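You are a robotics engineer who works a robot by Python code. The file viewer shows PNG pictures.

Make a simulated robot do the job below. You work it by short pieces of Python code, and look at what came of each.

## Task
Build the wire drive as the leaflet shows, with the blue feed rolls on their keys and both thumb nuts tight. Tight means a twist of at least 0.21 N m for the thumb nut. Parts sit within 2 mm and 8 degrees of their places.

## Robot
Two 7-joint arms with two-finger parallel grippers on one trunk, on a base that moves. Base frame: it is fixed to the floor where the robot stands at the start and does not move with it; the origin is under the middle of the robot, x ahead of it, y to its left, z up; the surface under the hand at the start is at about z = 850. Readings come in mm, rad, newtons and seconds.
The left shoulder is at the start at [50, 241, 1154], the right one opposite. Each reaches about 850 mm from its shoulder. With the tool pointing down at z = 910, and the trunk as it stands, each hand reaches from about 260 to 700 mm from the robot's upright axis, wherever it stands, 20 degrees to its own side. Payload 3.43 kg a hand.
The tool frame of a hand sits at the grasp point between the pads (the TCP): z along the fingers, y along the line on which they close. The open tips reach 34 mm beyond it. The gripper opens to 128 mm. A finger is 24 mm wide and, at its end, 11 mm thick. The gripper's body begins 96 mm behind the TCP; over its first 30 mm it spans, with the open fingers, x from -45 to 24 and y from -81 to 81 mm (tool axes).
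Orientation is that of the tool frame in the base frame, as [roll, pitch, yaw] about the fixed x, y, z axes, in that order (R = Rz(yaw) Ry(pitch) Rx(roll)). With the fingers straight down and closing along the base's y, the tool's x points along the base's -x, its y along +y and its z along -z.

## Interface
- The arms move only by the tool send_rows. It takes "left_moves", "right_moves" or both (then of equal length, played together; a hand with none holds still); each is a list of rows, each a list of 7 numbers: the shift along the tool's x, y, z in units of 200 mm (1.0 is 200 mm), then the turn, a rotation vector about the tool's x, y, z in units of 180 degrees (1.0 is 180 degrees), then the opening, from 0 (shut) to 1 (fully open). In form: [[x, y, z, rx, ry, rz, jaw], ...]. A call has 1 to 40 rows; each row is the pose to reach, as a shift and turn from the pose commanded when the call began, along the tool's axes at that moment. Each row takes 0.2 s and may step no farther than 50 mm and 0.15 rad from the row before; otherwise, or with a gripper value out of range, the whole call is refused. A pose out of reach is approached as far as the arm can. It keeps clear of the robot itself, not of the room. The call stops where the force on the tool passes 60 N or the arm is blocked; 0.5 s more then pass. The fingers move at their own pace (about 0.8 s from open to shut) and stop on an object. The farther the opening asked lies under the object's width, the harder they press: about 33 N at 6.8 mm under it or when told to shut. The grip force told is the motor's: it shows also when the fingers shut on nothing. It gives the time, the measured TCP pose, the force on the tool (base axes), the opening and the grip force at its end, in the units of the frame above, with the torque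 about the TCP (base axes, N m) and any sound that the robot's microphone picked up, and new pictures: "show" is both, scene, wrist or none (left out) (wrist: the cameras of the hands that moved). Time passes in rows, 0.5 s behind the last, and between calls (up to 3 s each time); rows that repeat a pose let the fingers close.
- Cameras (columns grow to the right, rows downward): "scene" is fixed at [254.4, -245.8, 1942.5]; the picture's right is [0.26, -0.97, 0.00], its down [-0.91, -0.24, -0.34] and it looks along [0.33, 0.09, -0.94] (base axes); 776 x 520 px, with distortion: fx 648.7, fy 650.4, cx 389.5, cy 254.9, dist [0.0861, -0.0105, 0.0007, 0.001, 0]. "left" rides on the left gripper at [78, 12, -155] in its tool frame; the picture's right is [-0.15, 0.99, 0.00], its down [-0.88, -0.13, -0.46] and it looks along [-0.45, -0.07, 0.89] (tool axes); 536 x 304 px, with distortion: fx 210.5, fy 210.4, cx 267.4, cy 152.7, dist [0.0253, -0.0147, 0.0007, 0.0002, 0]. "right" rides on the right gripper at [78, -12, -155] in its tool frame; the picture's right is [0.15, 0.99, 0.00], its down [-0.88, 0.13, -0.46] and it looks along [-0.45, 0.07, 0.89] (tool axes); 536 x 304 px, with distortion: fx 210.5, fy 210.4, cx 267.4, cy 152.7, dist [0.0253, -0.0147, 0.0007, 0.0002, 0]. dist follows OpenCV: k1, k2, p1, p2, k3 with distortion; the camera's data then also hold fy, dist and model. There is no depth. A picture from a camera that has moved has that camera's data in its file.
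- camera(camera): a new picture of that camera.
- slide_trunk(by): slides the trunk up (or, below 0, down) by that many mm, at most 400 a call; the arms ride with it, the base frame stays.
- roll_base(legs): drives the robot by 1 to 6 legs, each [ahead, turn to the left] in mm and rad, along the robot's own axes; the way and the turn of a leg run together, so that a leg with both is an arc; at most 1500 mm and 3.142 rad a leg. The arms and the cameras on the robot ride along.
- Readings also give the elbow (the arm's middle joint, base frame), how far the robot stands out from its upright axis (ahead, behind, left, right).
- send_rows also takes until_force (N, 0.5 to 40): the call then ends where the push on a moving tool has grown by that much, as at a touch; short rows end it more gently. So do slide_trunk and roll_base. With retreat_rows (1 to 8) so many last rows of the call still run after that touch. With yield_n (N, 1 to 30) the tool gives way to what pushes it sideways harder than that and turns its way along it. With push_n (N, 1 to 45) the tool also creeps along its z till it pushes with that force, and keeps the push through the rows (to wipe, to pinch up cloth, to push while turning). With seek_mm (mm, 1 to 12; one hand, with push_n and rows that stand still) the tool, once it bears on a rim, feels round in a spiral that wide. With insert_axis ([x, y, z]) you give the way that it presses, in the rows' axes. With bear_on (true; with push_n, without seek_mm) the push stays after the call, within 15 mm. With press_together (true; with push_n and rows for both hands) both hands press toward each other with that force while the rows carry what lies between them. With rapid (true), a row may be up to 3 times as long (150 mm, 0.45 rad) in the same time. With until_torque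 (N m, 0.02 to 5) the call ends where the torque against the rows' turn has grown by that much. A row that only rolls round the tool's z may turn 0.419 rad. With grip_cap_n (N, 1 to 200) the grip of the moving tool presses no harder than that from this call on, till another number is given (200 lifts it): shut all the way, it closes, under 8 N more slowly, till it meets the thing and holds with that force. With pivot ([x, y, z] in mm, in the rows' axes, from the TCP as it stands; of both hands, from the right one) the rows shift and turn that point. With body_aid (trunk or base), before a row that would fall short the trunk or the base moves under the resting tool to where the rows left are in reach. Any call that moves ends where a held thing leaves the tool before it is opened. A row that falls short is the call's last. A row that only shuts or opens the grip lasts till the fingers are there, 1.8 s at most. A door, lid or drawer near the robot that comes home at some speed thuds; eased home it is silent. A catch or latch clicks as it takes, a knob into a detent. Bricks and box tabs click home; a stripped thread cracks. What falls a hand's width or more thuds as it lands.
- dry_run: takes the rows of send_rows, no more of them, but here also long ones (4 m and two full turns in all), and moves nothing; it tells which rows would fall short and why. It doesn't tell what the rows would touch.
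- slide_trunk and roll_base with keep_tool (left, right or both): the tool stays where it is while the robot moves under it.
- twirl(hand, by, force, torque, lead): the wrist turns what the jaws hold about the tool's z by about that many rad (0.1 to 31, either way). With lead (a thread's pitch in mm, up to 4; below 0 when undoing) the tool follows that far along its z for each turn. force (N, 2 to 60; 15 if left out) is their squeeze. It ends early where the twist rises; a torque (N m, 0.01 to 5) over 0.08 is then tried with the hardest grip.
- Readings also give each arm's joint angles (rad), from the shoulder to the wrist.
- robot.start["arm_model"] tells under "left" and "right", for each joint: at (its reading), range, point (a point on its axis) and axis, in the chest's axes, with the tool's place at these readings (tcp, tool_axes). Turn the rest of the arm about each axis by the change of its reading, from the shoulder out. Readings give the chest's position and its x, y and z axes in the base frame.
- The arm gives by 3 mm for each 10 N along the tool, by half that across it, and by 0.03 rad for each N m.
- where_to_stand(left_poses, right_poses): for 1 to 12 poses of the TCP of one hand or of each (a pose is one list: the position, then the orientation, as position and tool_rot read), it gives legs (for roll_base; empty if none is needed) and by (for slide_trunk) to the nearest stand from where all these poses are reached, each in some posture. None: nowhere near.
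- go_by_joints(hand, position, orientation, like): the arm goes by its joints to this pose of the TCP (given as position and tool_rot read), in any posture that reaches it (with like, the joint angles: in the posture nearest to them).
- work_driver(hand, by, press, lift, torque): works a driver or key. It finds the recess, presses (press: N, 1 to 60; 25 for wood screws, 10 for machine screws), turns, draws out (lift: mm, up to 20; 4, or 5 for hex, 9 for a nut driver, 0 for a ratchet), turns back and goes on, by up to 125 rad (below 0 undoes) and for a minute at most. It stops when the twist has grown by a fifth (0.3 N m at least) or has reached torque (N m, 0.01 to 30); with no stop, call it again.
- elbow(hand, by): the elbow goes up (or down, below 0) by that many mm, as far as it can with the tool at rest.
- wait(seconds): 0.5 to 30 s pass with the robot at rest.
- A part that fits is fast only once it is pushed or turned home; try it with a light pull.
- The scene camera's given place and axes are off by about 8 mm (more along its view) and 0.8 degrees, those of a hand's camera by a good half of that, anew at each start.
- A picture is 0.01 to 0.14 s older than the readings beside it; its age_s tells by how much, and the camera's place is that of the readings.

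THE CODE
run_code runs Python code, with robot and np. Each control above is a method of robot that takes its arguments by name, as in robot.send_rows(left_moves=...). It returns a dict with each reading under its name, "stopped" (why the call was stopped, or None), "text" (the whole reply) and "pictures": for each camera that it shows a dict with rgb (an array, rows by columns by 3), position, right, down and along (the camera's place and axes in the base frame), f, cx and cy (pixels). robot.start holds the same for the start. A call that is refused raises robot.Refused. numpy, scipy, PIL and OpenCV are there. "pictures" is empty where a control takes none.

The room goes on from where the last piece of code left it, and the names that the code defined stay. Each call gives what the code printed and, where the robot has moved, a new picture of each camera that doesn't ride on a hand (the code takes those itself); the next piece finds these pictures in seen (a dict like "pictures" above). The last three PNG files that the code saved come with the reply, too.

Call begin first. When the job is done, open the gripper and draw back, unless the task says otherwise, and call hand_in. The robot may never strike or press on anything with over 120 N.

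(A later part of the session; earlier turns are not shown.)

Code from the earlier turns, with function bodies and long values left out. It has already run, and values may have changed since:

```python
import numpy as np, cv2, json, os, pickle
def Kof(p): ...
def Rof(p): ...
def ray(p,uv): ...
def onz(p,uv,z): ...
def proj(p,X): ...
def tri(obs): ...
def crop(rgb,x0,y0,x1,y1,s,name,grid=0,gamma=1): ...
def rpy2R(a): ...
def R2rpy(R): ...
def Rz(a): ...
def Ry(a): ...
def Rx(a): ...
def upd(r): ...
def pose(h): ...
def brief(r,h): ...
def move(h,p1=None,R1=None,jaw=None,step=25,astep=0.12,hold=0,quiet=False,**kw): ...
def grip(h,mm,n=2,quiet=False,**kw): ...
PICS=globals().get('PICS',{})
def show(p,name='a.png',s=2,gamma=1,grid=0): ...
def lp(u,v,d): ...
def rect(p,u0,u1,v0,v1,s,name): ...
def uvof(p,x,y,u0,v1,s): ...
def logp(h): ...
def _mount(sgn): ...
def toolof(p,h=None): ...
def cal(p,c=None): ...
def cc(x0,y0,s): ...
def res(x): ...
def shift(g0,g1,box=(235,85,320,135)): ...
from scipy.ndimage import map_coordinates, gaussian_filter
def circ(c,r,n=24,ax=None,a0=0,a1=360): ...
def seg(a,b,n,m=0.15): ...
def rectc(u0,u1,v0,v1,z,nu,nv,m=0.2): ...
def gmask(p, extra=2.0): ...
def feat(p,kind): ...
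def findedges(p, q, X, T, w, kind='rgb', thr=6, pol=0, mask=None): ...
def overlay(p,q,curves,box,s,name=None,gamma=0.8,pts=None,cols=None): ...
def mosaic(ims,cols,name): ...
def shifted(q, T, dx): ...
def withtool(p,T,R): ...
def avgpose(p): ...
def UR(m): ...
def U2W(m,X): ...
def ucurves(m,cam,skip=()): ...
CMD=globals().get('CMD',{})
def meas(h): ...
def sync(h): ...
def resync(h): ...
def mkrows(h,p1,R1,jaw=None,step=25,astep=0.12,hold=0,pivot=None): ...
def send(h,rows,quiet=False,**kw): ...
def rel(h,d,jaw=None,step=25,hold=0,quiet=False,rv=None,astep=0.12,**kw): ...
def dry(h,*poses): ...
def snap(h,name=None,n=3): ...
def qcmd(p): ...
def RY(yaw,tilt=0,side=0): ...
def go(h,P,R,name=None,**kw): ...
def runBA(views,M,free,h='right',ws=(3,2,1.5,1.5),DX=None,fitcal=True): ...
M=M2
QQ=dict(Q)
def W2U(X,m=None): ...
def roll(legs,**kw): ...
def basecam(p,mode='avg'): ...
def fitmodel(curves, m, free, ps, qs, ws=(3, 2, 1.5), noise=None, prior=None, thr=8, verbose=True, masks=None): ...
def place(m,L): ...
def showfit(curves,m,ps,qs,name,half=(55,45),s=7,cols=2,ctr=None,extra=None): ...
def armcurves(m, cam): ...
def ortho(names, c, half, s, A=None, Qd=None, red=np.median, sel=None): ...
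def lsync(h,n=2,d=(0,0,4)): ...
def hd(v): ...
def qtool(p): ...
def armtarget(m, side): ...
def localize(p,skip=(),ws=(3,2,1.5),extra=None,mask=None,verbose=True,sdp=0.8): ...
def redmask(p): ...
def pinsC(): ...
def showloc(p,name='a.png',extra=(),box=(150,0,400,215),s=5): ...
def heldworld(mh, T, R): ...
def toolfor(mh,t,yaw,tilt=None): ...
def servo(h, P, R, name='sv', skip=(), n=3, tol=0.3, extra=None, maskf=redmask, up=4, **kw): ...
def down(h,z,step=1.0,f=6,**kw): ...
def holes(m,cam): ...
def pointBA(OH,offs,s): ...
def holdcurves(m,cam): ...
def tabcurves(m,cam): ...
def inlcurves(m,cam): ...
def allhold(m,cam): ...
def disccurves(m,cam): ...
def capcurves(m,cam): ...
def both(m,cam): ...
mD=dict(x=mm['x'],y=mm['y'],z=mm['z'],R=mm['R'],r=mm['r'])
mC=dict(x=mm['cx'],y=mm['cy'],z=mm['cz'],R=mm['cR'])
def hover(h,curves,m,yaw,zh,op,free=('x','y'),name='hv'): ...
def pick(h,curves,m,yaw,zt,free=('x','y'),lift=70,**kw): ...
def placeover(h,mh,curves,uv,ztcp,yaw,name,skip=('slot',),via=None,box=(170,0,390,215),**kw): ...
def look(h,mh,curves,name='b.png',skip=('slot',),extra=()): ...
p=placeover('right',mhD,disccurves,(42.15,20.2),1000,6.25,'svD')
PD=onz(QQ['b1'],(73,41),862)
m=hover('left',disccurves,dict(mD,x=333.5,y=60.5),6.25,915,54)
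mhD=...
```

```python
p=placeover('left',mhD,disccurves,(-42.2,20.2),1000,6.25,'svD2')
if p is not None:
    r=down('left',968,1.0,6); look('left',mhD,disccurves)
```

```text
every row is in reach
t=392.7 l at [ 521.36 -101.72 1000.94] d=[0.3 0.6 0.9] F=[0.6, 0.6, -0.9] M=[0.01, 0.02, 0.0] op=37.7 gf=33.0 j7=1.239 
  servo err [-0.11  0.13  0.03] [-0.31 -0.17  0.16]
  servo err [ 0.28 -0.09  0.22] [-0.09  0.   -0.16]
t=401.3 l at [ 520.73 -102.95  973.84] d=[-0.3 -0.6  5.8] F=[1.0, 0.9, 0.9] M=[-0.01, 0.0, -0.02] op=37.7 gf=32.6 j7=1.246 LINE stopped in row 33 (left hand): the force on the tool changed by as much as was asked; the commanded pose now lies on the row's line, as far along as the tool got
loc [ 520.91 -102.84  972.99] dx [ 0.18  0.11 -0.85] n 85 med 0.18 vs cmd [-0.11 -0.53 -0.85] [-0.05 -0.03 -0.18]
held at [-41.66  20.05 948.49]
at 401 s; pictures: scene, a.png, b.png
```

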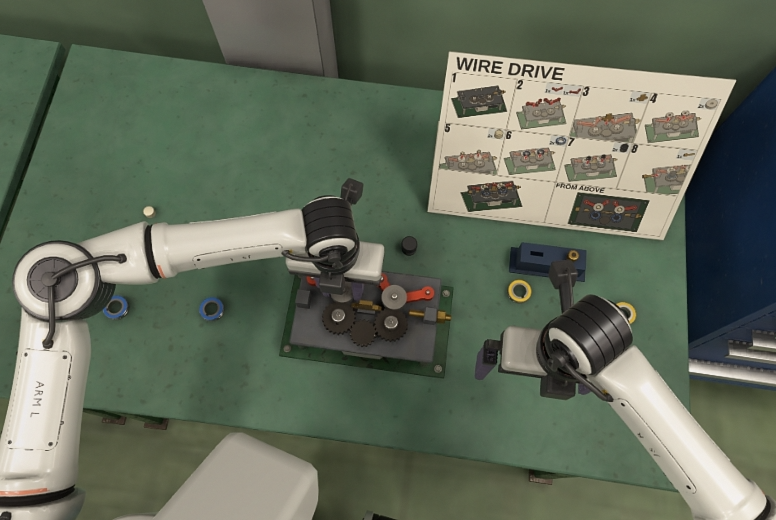

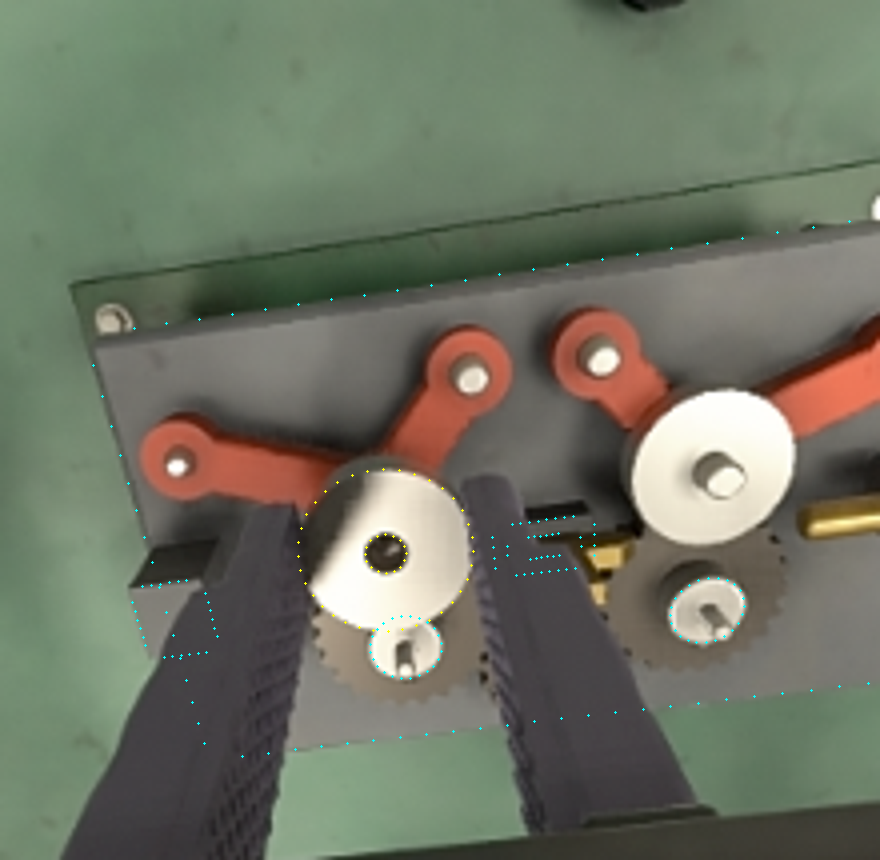

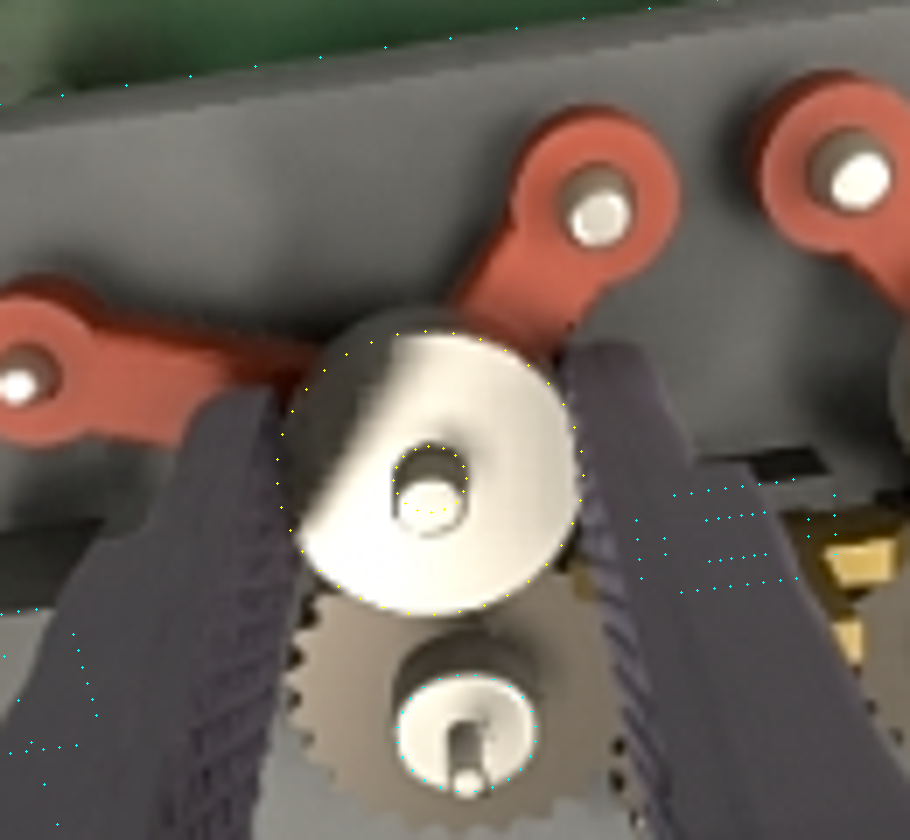

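```python
grip('left',46,2); rel('left',[0,0,25],step=6); rel('left',[0,0,25],jaw=128,quiet=True)
NV=[]
for n,Pu,R in [('n0',[0,0,1010],RY(6)),('n1',[0,20,1010],RY(-70)),('n2',[-30,10,1010],RY(60))]:
    P=U2W(M,Pu)
    if dry('left',(P,R)):
        p=go('left',P,R,n,hold=1,quiet=True); localize(p,skip=('slot',),mask=redmask(p)); NV.append(n)
ps=[PICS[n] for n in NV]; qs=[p['q'] for p in ps]; DISC={}
for s in(-1,1):
    c_=U2W(M,[s*42,20.2,948.8])
    mm,_=fitmodel(lambda m,c:disccurves(m,c)[:1],dict(mD,x=c_[0],y=c_[1],z=c_[2]),['x','y','z','R'],ps,qs,verbose=False); DISC[s]=mm; print(W2U([mm['x'],mm['y'],mm['z']]),mm['R'])
    c_=U2W(M,[s*42,20.2,957.3])
    mm,_=fitmodel(lambda m,c:place(m,[(circ((0,0,0),m['R'],20),'rgb',0)]),dict(x=c_[0],y=c_[1],z=c_[2],R=4.2),['x','y','z','R'],ps,qs,ws=(1.5,1.2),verbose=False); print(' axle',W2U([mm['x'],mm['y'],mm['z']]),mm['R'])
showfit(lambda m,c:disccurves(DISC[-1],c)[:1]+disccurves(DISC[1],c)[:1],None,ps,qs,'c.png',half=(75,70),s=4,cols=3,extra=[U2W(M,circ((s*42,20.2,957.3),4,16)[0]) for s in(-1,1)])
go('left',[540,150,1040],RY(6),quiet=True)
pc=go('left',[570,280,960],RY(6),'capL',quiet=True); show(pc,'a.png',2,grid=20)
```

```text
t=402.2 l at [ 520.68 -102.99  973.84] d=[-0.3 -0.7  0. ] F=[0.0, -0.1, -0.1] M=[-0.04, 0.0, 0.0] op=45.9 gf=0.1 j7=1.246 
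t=403.6 l at [ 520.74 -101.36  998.73] d=[-0.3  0.9 -0.1] F=[0.1, -0.3, 0.5] M=[0.03, 0.02, 0.04] op=45.9 gf=0.0 j7=1.236 
every row is in reach
loc [ 505.5  -146.11 1008.35] dx [-0.19 -0.39 -0.41] n 116 med 0.21 vs cmd [ 0.65  0.5  -1.65] [-0.11 -0.05  0.09]
every row is in reach
loc [ 526.04 -144.46 1010.14] dx [ 0.88  0.68 -0.48] n 118 med 0.2 vs cmd [ 1.31 -0.03  0.14] [-0.02 -0.12 -0.19]
every row is in reach
loc [ 512.23 -116.02 1009.41] dx [-0.41  0.22 -0.33] n 124 med 0.18 vs cmd [ 0.7  -0.33 -0.59] [-0.24 -0.01 -0.12]
[-41.52  20.39 948.91] 20.145781587196616
 axle [-41.75  19.67 956.88] 3.8888514476595377
[ 41.68  20.5  949.04] 20.14369164635832
 axle [ 42.09  19.82 956.8 ] 3.8854855779058752
at 417 s; pictures: scene, c.png, a.png
```

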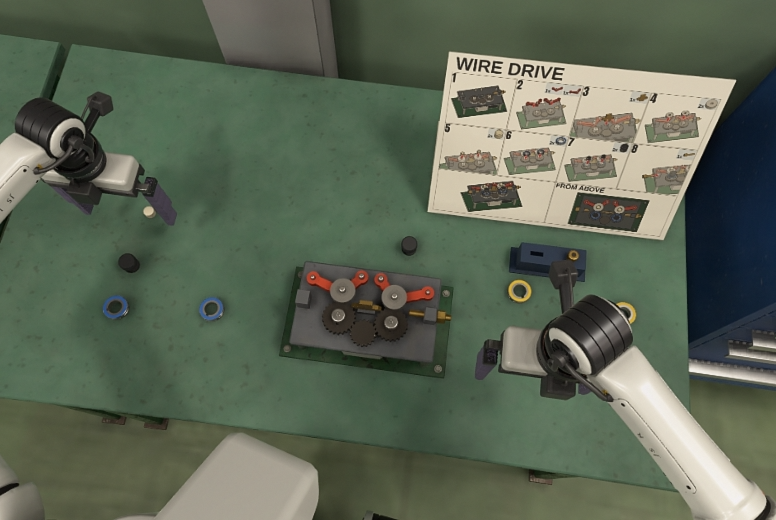

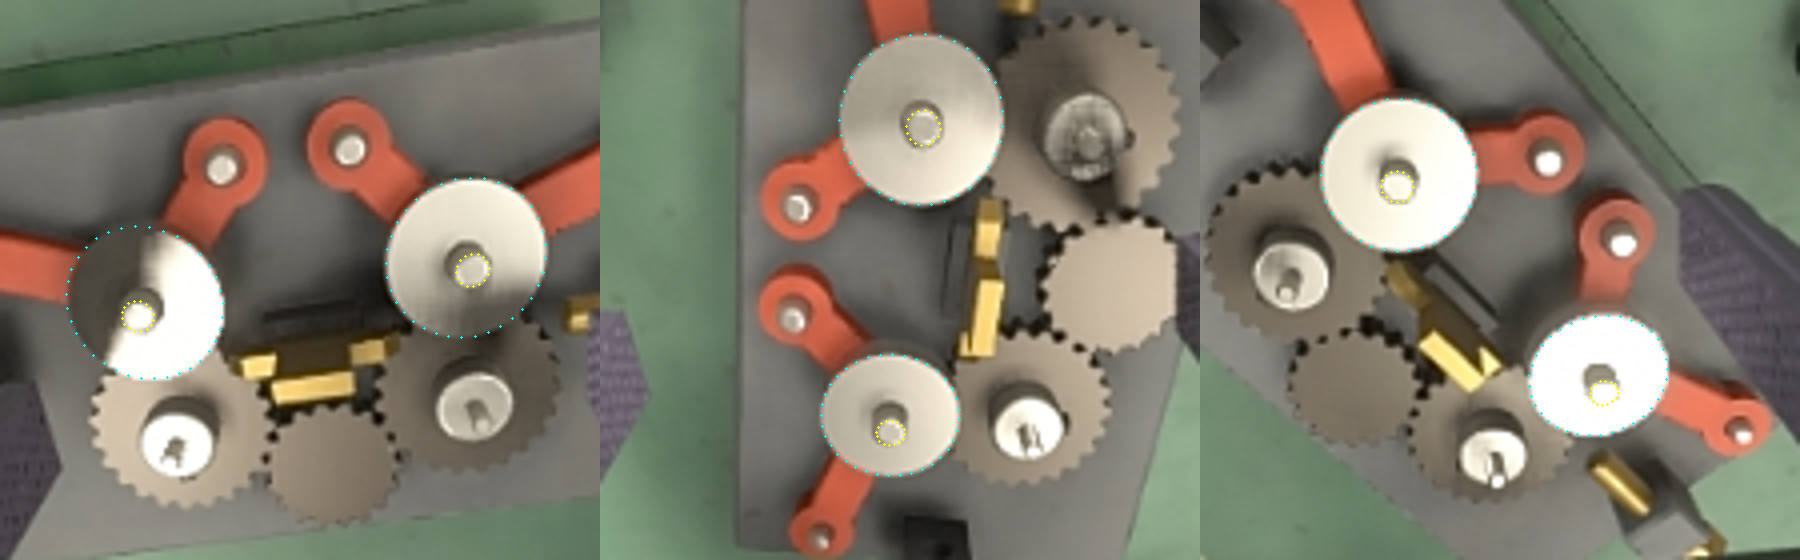

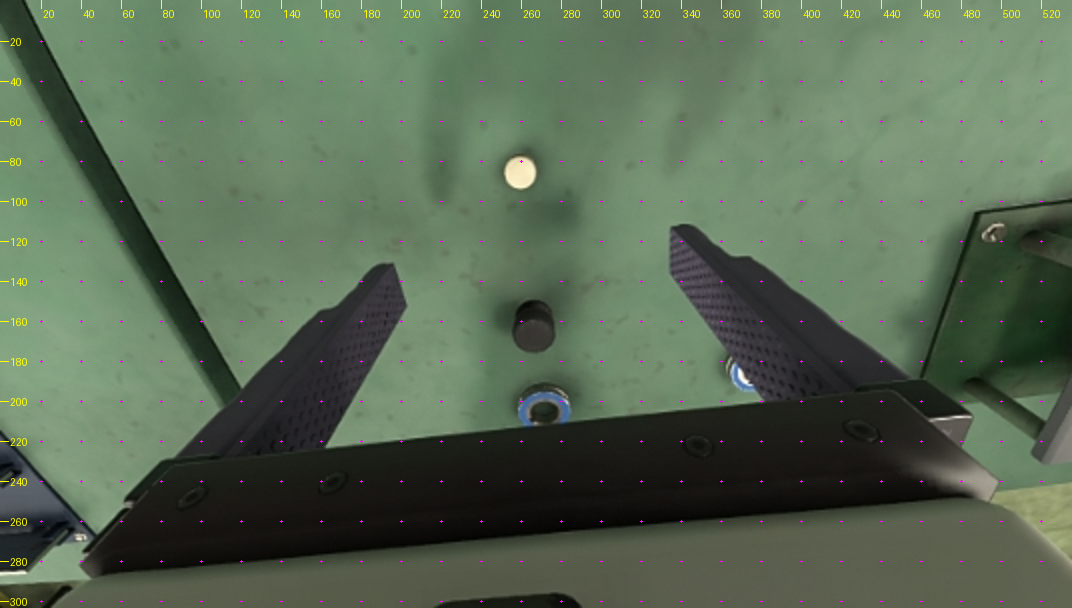

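```python
X=onz(basecam(pc)[0],(259.5,85.5),862); print(X)
m=hover('left',capcurves,dict(mC,x=X[0],y=X[1]),6.25,915,32)
if m: mhC=pick('left',capcurves,m,6.25,886.5)
```

```text
[606.03 285.34 862.  ]
every row is in reach
lsync [ 1.1  -0.25 -0.36  0.11  0.12 -0.16]
x=604.16±0.13 y=285.43±0.13 | n 24 med 0.14
t=424.1 l at [603.41 284.75 885.26] d=[-0.8 -0.7 -1.2] F=[-0.3, -1.0, 0.8] M=[-0.01, 0.0, -0.01] op=32.1 gf=0.0 j7=0.293 
t=425.1 l at [603.88 284.35 886.18] d=[-0.3 -1.1 -0.3] F=[0.6, 0.3, -1.1] M=[0.03, 0.01, 0.03] op=16.8 gf=33.5 j7=0.288 
t=427.2 l at [604.59 285.81 957.13] d=[0.4 0.4 0.6] F=[0.4, -0.5, -0.6] M=[-0.05, 0.02, 0.03] op=16.8 gf=32.8 j7=0.284 
x=0.27±0.15 y=-0.01±0.31 | n 9 med 0.12
x=0.31±0.22 y=-0.03±0.39 | n 5 med 0.11
at 427 s; pictures: scene, a.png, b.png
```

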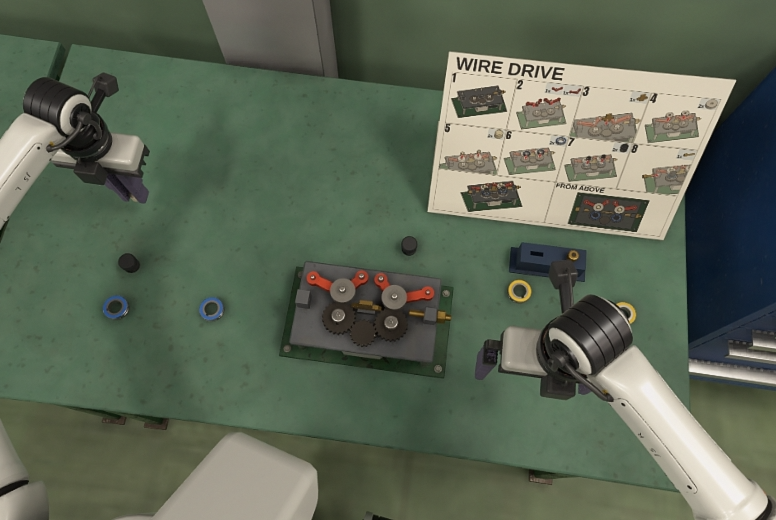

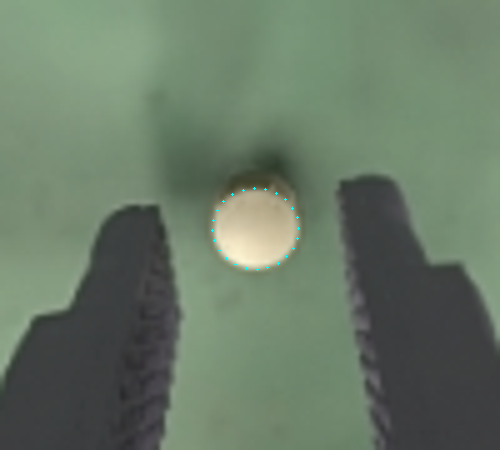

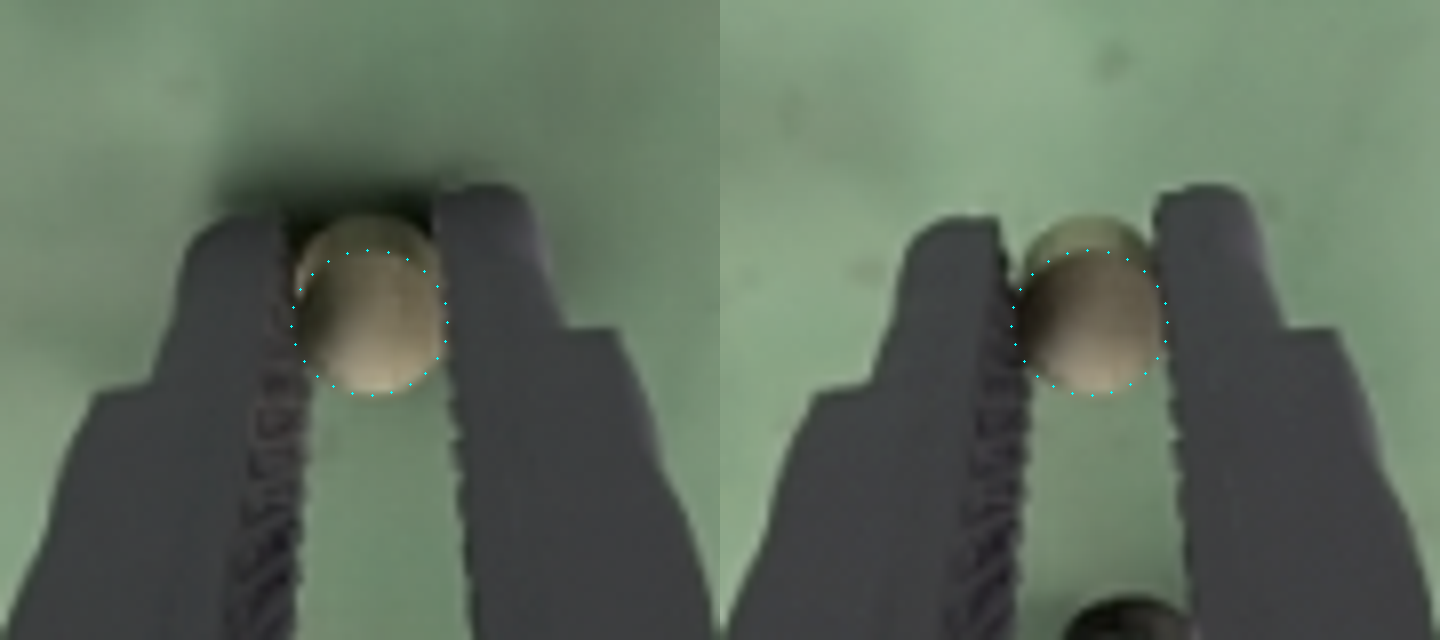

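```python
mhC.update(x=0.27,y=-0.03)
exD=lambda c:disccurves(DISC[-1],c)[:1]+disccurves(DISC[1],c)[:1]
p=placeover('left',mhC,capcurves,(-41.9,20.1),999,6.25,'svC',extra=exD)
if p is not None:
    r=down('left',982,0.6,5); look('left',mhC,capcurves)
```

```text
every row is in reach
t=433.6 l at [ 519.95 -103.37  998.92] d=[-0.  -0.6 -0.1] F=[0.1, 0.1, 0.7] M=[-0.02, 0.03, 0.02] op=16.8 gf=32.8 j7=1.243 
  servo err [-0.38 -0.53 -0.29] [-0.22 -0.19 -0.01]
  servo err [-0.54  0.17 -0.17] [-0.3  -0.17 -0.08]
  servo err [ 0.3  -0.15  0.56] [ 0.27  0.04 -0.1 ]
  servo err [ 0.14 -0.16 -0.18] [ 0.31 -0.03 -0.05]
t=443.8 l at [ 520.56 -102.55  985.95] d=[0.6 0.2 4. ] F=[-0.4, 0.4, 0.5] M=[-0.01, 0.01, 0.0] op=16.8 gf=33.4 j7=1.248 LINE heard: snap | stopped in row 29 (left hand): the force on the tool changed by as much as was asked; the commanded pose now lies on the row's line, as far along as the tool got
loc [ 519.82 -102.88  985.34] dx [-0.74 -0.33 -0.61] n 92 med 0.16 vs cmd [-0.18 -0.11 -0.61] [ 0.23 -0.02 -0.04]
held at [-41.9   19.93 960.84]
at 444 s; pictures: scene, a.png, b.png
```

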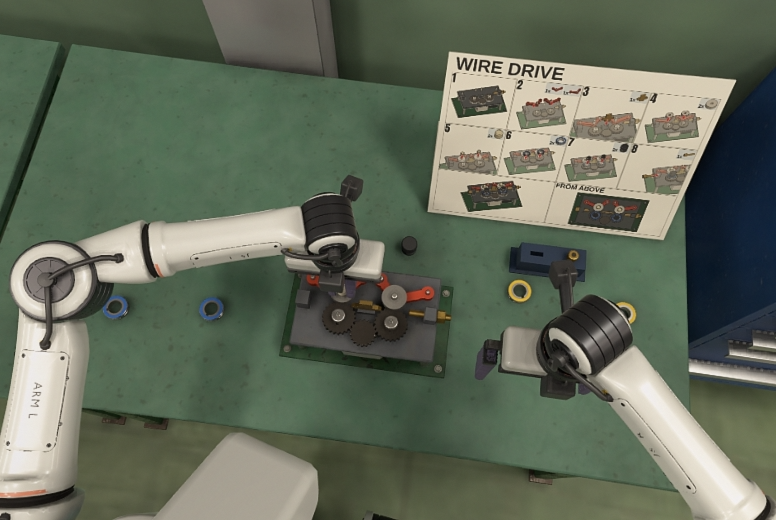

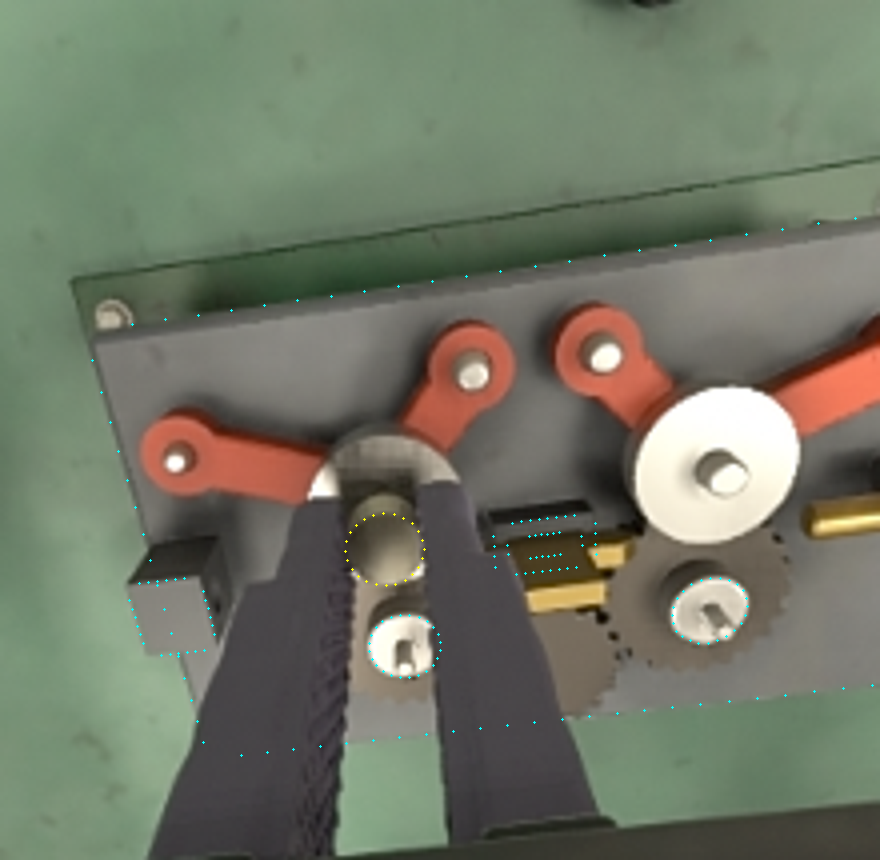

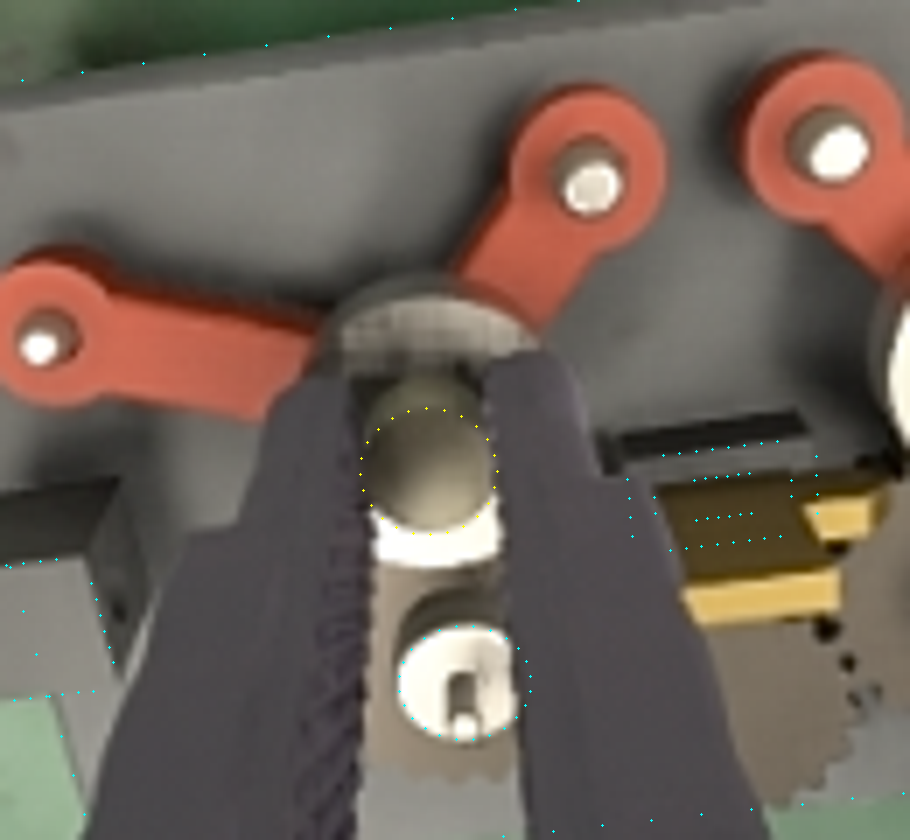

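```python
r=down('left',978,0.8,15)
grip('left',26,2); rel('left',[0,0,25],step=6); rel('left',[0,0,40],quiet=True)
go('left',[470,110,1060],RY(6),jaw=128,quiet=True)
go('right',[480,-420,1000],RY(6),quiet=True)
m=hover('right',capcurves,mC,6.25,915,32)
if m: mhC=pick('right',capcurves,m,6.25,886.5)
```

```text
t=446.5 l at [ 520.97 -102.35  985.95] d=[1.  0.4 7.9] F=[-1.8, -0.1, 2.5] M=[-0.03, 0.04, -0.02] op=16.8 gf=32.8 j7=1.246 LINE stopped in row 10 (left hand): the force on the tool changed by as much as was asked; the commanded pose now lies on the row's line, as far along as the tool got
t=447.2 l at [ 519.56 -102.84  985.36] d=[-0.4 -0.1 -0.6] F=[-0.2, -0.2, 0.5] M=[0.01, 0.01, -0.04] op=26.0 gf=0.1 j7=1.246 
t=448.6 l at [ 519.95 -102.02 1010.46] d=[-0.   0.8 -0.5] F=[0.3, -0.7, -0.1] M=[-0.02, 0.01, -0.01] op=26.0 gf=0.1 j7=1.236 
every row is in reach
lsync [-0.49 -0.31  0.49  0.02  0.01  0.12]
x=500.13±0.12 y=-426.67±0.12 | n 23 med 0.09
t=459.6 r at [ 500.51 -427.18  885.73] d=[ 0.4 -0.5 -0.8] F=[-0.6, -0.4, -0.1] M=[0.02, -0.01, -0.03] op=32.1 gf=0.1 j7=0.641 
t=460.6 r at [ 500.51 -426.99  885.63] d=[ 0.4 -0.3 -0.9] F=[0.2, -0.2, 0.4] M=[0.02, -0.03, 0.0] op=16.7 gf=33.1 j7=0.641 
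t=462.6 r at [ 501.13 -426.37  956.09] d=[ 1.   0.3 -0.4] F=[-0.5, -0.5, -0.2] M=[-0.03, 0.02, 0.0] op=16.7 gf=32.9 j7=0.623 
x=-0.32±0.12 y=0.42±0.22 | n 13 med 0.14
x=-1.92±31.34 y=-1.55±38.96 | n 1 med 0.0
at 463 s; pictures: scene, a.png, b.png
```

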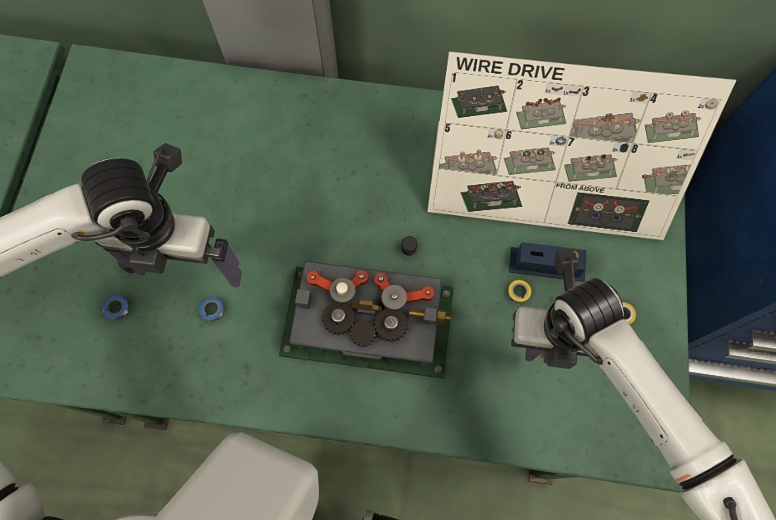

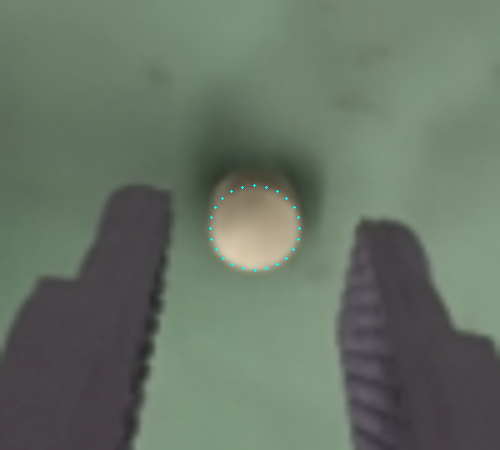

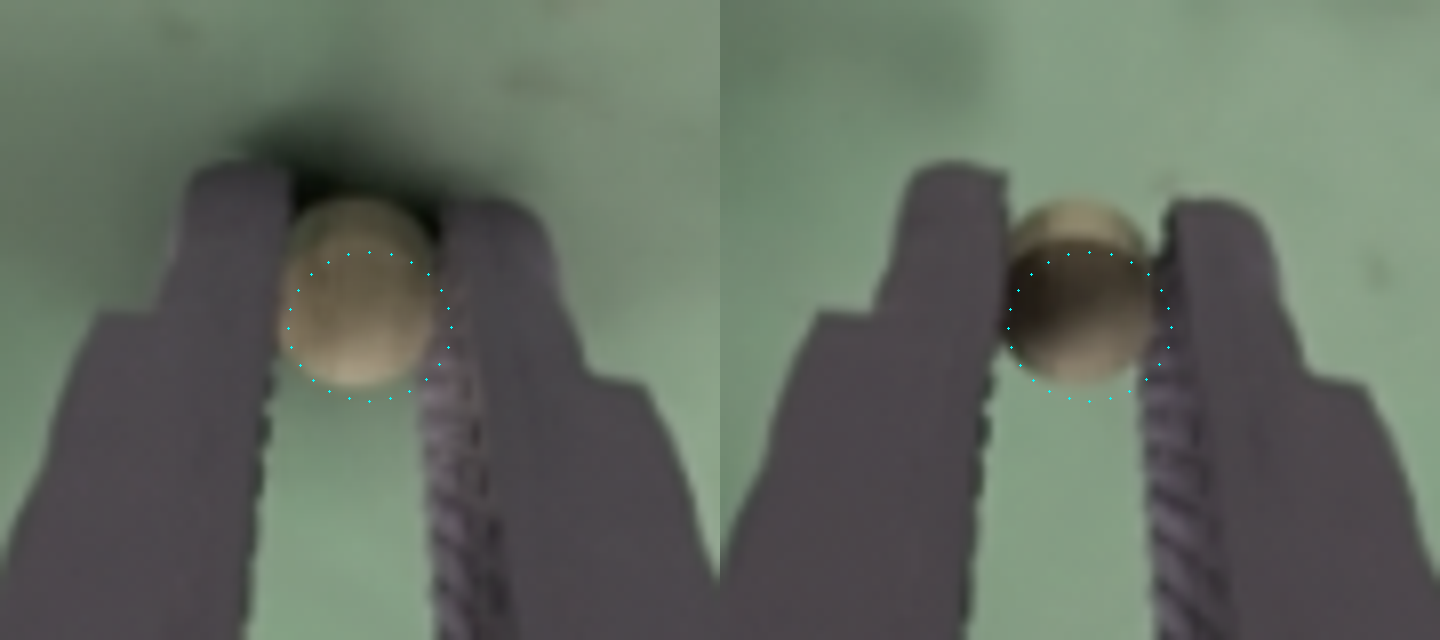

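```python
mhC.update(x=-0.25,y=0.37,z=-24.0)
p=placeover('right',mhC,capcurves,(41.9,20.1),999,6.25,'svC2',extra=exD)
if p is not None:
    r=down('right',981,0.6,5); look('right',mhC,capcurves)
```

```text
every row is in reach
t=467.9 r at [ 531.05 -186.32  998.07] d=[ 1.4  0.1 -0.9] F=[-0.4, 0.2, 0.0] M=[0.02, 0.02, 0.02] op=16.7 gf=32.8 j7=0.942 
  servo err [ 0.58  0.1  -1.04] [-0.    0.02  0.12]
  servo err [ 0.42  0.02 -0.48] [0.01 0.01 0.1 ]
  servo err [0.58 0.1  0.02] [0.03 0.05 0.12]
  servo err [ 0.46 -0.32  0.65] [-0.05 -0.08 -0.43]
t=478.0 r at [ 530.12 -186.77  985.75] d=[ 0.4 -0.4  4.8] F=[-0.4, 0.3, 0.3] M=[0.0, 0.01, -0.02] op=16.7 gf=32.5 j7=0.96 LINE heard: snap | stopped in row 30 (right hand): the force on the tool changed by as much as was asked; the commanded pose now lies on the row's line, as far along as the tool got
loc [ 529.74 -186.78  985.01] dx [-0.37 -0.01 -0.75] n 100 med 0.23 vs cmd [ 0.06 -0.37 -0.75] [ 0.05 -0.06 -0.42]
held at [ 42.26  20.15 961.01]
at 478 s; pictures: scene, a.png, b.png
```

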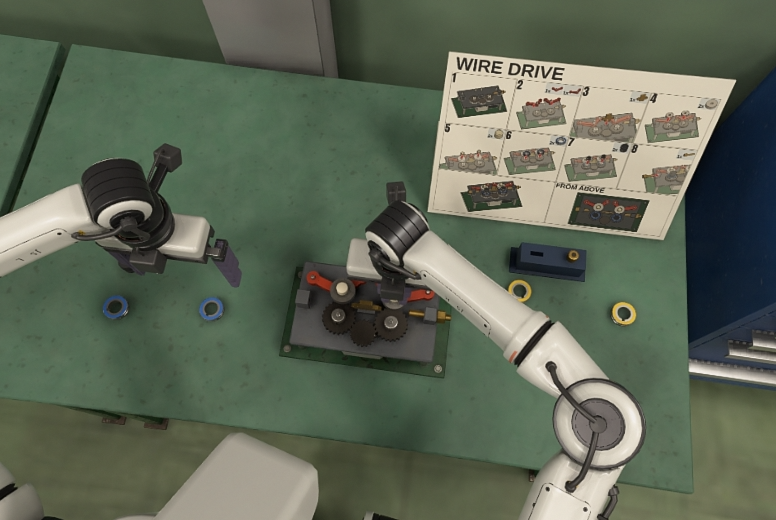

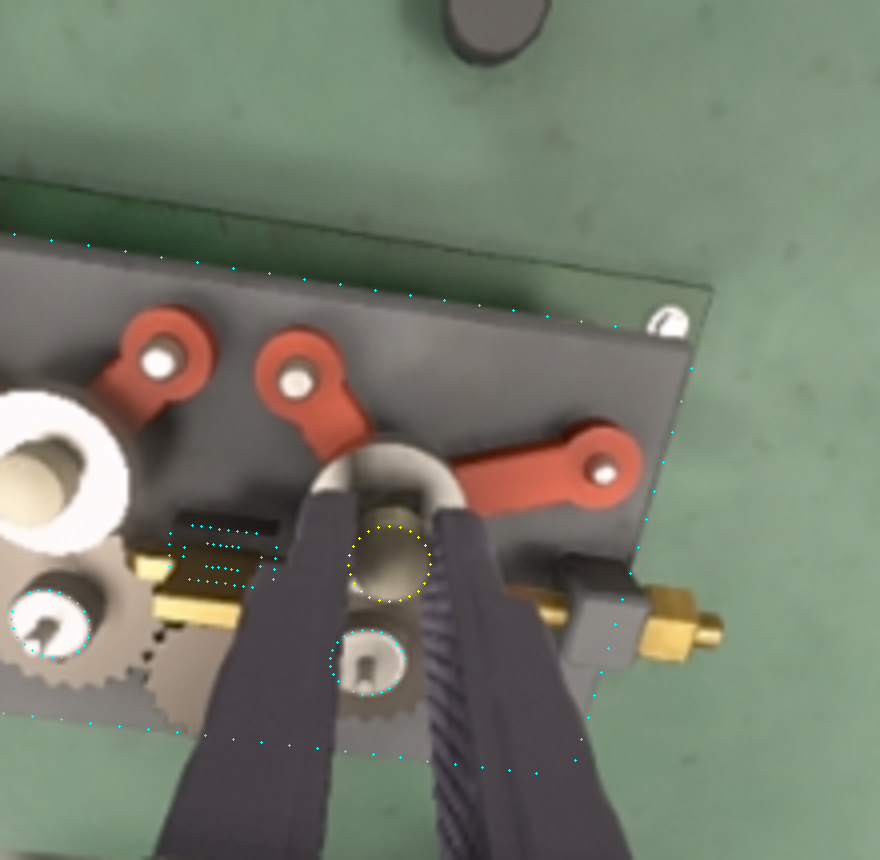

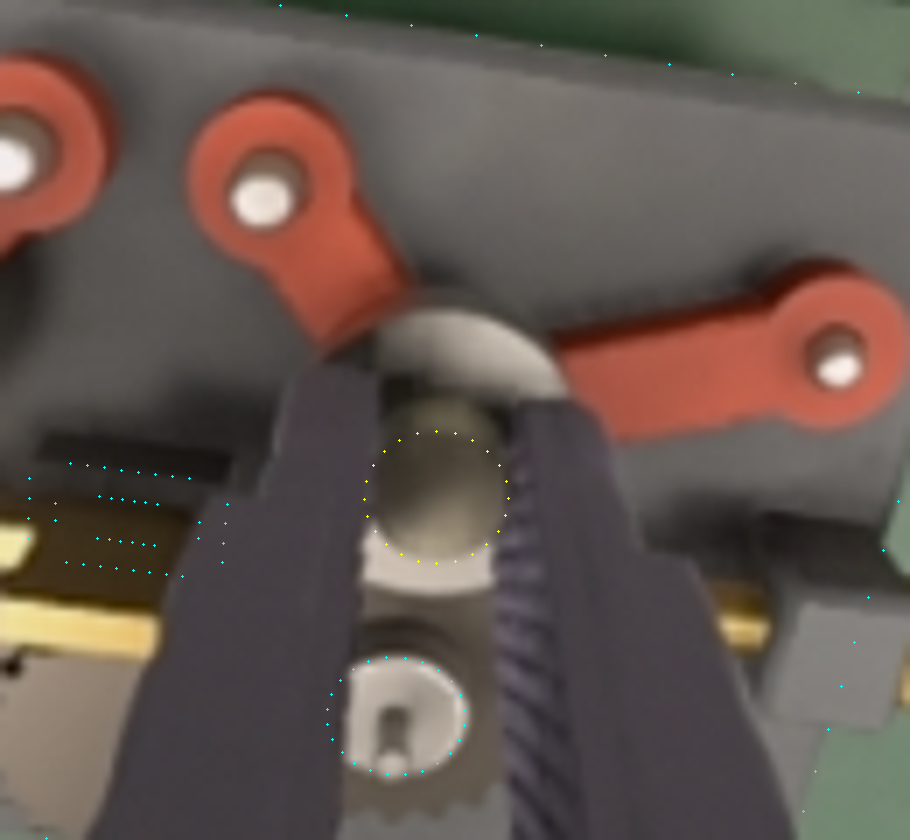

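```python
r=down('right',978,0.8,15)
grip('right',26,2); rel('right',[0,0,25],step=6); rel('right',[0,0,40],quiet=True)
go('right',[480,-420,1080],RY(6),jaw=128,quiet=True)
BV=[]
for n,P,R in [('u0',[410,120,935],RY(0)),('u1',[470,130,935],RY(0)),('u2',[460,100,935],RY(-90)),('u3',[465,160,935],RY(80)),('u4',[380,275,945],RY(0)),('u5',[425,240,945],RY(-90)),('u6',[420,310,945],RY(80))]:
    if dry('left',(P,R)): go('left',P,R,n,hold=1,quiet=True); BV.append(n)
ims=[];offs={}
for n in BV:
    q=basecam(PICS[n])[0]; u=proj(q,[460,117,860] if n<'u4' else [423,274,860]).round().astype(int); b=np.maximum(u-[33,33],0); offs[n]=tuple(b)
    ims.append(crop(PICS[n]['rgb'],b[0],b[1],b[0]+66,b[1]+66,6,None,gamma=0.8))
mosaic(ims,4,'a.png')
```

```text
t=480.8 r at [ 530.34 -186.6   985.72] d=[ 0.7 -0.2  7.7] F=[-2.6, -0.8, 2.9] M=[0.0, 0.06, 0.0] op=16.7 gf=33.0 j7=0.958 LINE stopped in row 10 (right hand): the force on the tool changed by as much as was asked; the commanded pose now lies on the row's line, as far along as the tool got
t=482.4 r at [ 530.73 -185.96  984.99] d=[ 1.   0.4 -0.7] F=[-1.0, -0.2, 0.3] M=[-0.04, 0.0, 0.0] op=25.5 gf=0.1 j7=0.96 
t=483.8 r at [ 529.52 -186.94 1009.41] d=[-0.2 -0.5 -1.3] F=[-0.1, -0.1, -0.5] M=[0.0, 0.02, 0.02] op=25.5 gf=0.1 j7=0.948 
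every row is in reach
every row is in reach
every row is in reach
every row is in reach
every row is in reach
every row is in reach
every row is in reach
at 510 s; pictures: scene, a.png
```

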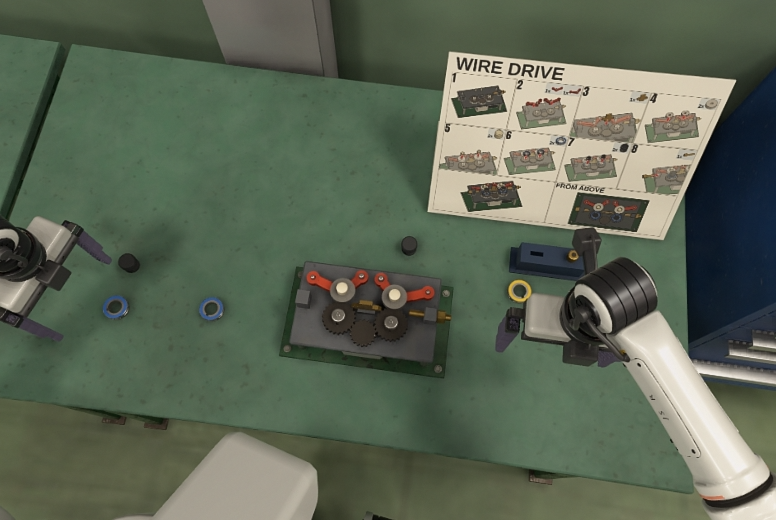

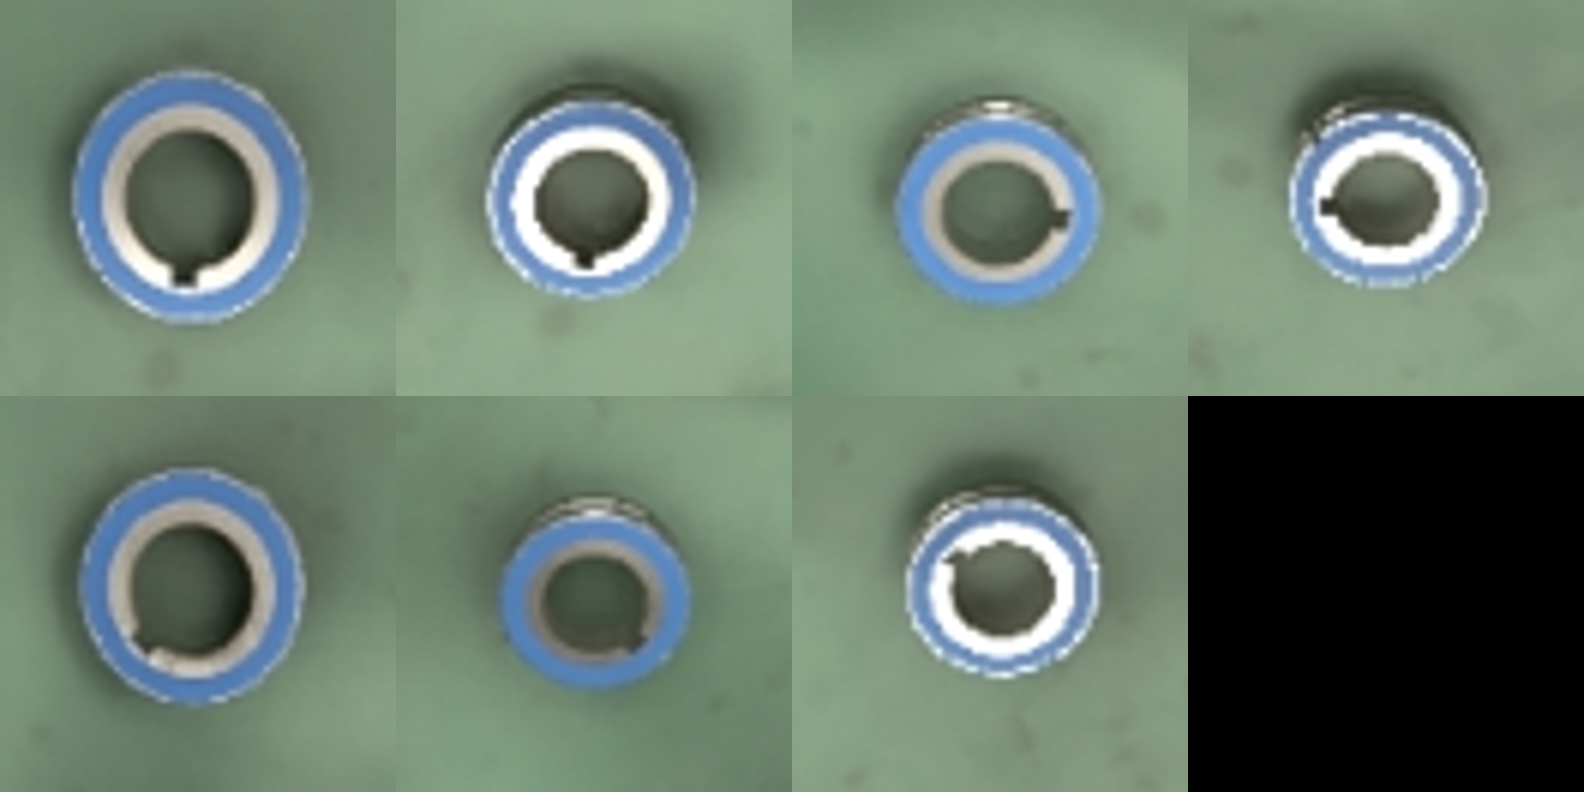

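```python
def rollcurves(m,cam):
    return place(m,[(circ((0,0,0),m['rb1'],30,a0=20,a1=340),'b',1),(circ((0,0,0),m['rb2'],36),'b',-1),(circ((0,0,0),m['r'],24,a0=22,a1=338),'l',1)])
def keyangle(m,p,q,r0=11.4,r1=12.6,rng=35):
    A=np.arange(-rng,rng+.01,0.5); g=feat(p,'l')[...,0]; prof=0
    for r in np.linspace(r0,r1,4):
        X=np.c_[m['x']+r*np.cos(np.radians(A+m['yaw'])),m['y']+r*np.sin(np.radians(A+m['yaw'])),np.full(len(A),m['z'])]
        uv=proj(q,X); prof=prof+map_coordinates(g,[uv[:,1],uv[:,0]],order=3)/4
    k=np.argmin(gaussian_filter(prof,8)); lo=prof[max(0,k-8):k+9].min()
    res=[]
    for sg in(-1,1):
        idx=np.arange(k,k+sg*45,sg); idx=idx[(idx>=0)&(idx<len(A))]; pr=prof[idx]; gr=np.maximum(np.gradient(pr),0); j=gr.argmax(); w=np.where(gr>0.5*gr[j],gr,0)*(abs(np.arange(len(gr))-j)<12)
        res.append((w*A[idx]).sum()/w.sum())
    return m['yaw']+np.mean(res),res[1]-res[0]
RL={}
for key,vs,c0,yw in [(1,['u0','u1','u2','u3'],(461,119),170),(2,['u4','u5','u6'],(424,274),135)]:
    ps=[PICS[n] for n in vs]; qs=[basecam(p)[0] for p in ps]
    ctr={'u0':(190,199),'u1':(195,202),'u2':(205,213),'u3':(199,202),'u4':(191,193),'u5':(198,208),'u6':(211,194)}
    X,e=tri([(q,cc(*offs[n],6)(*ctr[n])) for q,n in zip(qs,vs)]); print(X,e)
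    m=dict(x=X[0],y=X[1],z=X[2],yaw=yw,rb1=14.7,rb2=19,r=10.6)
    m,qs=fitmodel(rollcurves,m,['x','y','z','rb1','rb2','r'],ps,qs,noise=0.55,ws=(2,1.5,1.5))
    ka=[keyangle(m,p,q) for p,q in zip(ps,qs)]; print(np.round(ka,1)); m['yaw']=float(np.median([k[0] for k in ka])); RL[key]=m
    showfit(rollcurves,m,ps,qs,f'{"ab"[key-1]}.png',half=(30,30),s=6,cols=4,extra=[place(m,[(k,0,0)])[0][0] for k in rectc(10.4,13.5,-2.2,2.2,0,4,4,0)])
```

```text
[460.24 118.24 861.94] [0.32 0.22 0.47 0.27]
x=459.93±0.30 y=118.29±0.29 z=862.16±0.83 rb1=14.87±0.07 rb2=19.10±0.08 r=11.06±0.06 | n 360 med 0.08
[[166.6  21.4]
 [166.4  18.7]
 [166.5  20.5]
 [168.   19.9]]
[424.88 275.11 860.66] [0.04 0.44 0.45]
x=424.63±0.32 y=275.03±0.33 z=861.31±0.92 rb1=14.80±0.07 rb2=19.17±0.08 r=11.19±0.07 | n 270 med 0.09
[[126.   22.5]
 [126.   23.6]
 [124.9  19.3]]
at 510 s; pictures: a.png, b.png
```

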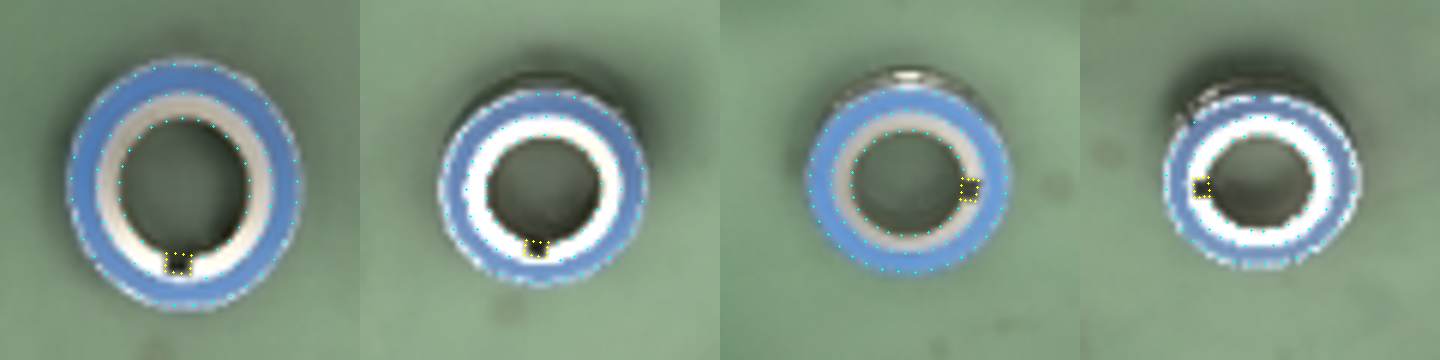

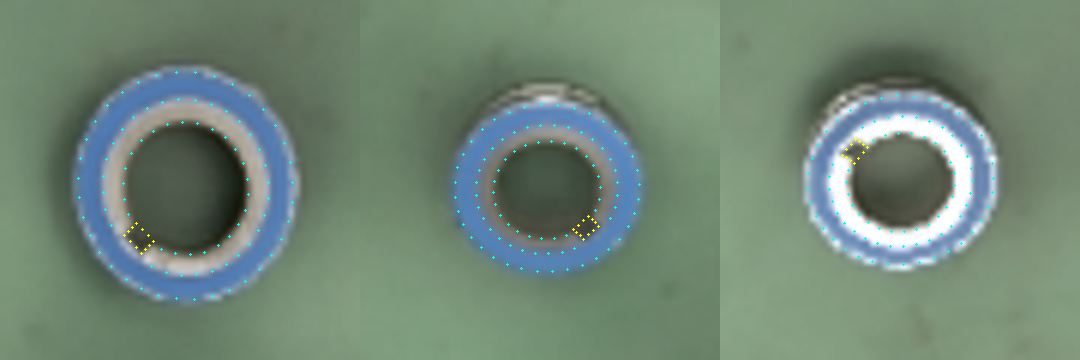

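```python
for k in RL: RL[k].update(z=862,rb1=14.85,rb2=19.12,r=11.1)
go('left',[450,200,990],RY(20),quiet=True)
y1=RL[1]['yaw']-180
m=hover('left',rollcurves,RL[1],y1,915,54)
print(keyangle(m,PICS['hv'],qcmd(PICS['hv'])))
if m:
    mhR=pick('left',rollcurves,m,y1,886.5)
    print(keyangle(mhR,PICS['pk1'],qtool(PICS['pk1'])),keyangle(mhR,PICS['pk2'],qtool(PICS['pk2'])),mhR['yaw'])
```

```text
every row is in reach
lsync [-1.1   0.71 -0.07 -0.32  0.37  0.12]
x=459.06±0.07 y=118.17±0.06 | n 90 med 0.15
(np.float64(165.94151496028923), np.float64(20.236719785801778))
t=519.0 l at [459.21 119.18 886.56] d=[0.2 1.  0.1] F=[0.1, 0.1, 0.4] M=[0.0, 0.03, 0.0] op=54.6 gf=0.0 j7=0.74 
t=520.2 l at [459.28 118.82 886.65] d=[0.2 0.6 0.1] F=[0.7, -0.2, 0.1] M=[0.02, 0.03, -0.03] op=38.4 gf=33.2 j7=0.74 
t=522.2 l at [459.29 117.13 957.37] d=[ 0.2 -1.   0.9] F=[-0.3, 0.4, -2.2] M=[-0.02, 0.0, -0.03] op=38.4 gf=33.0 j7=0.735 
x=-0.14±0.06 y=-0.13±0.06 | n 82 med 0.19
x=-0.13±0.06 y=-0.08±0.06 | n 83 med 0.21
(np.float64(180.98303626504605), np.float64(20.58383338453732)) (np.float64(180.90275384452622), np.float64(20.765180258456205)) 180.0
at 522 s; pictures: scene, a.png, b.png
```

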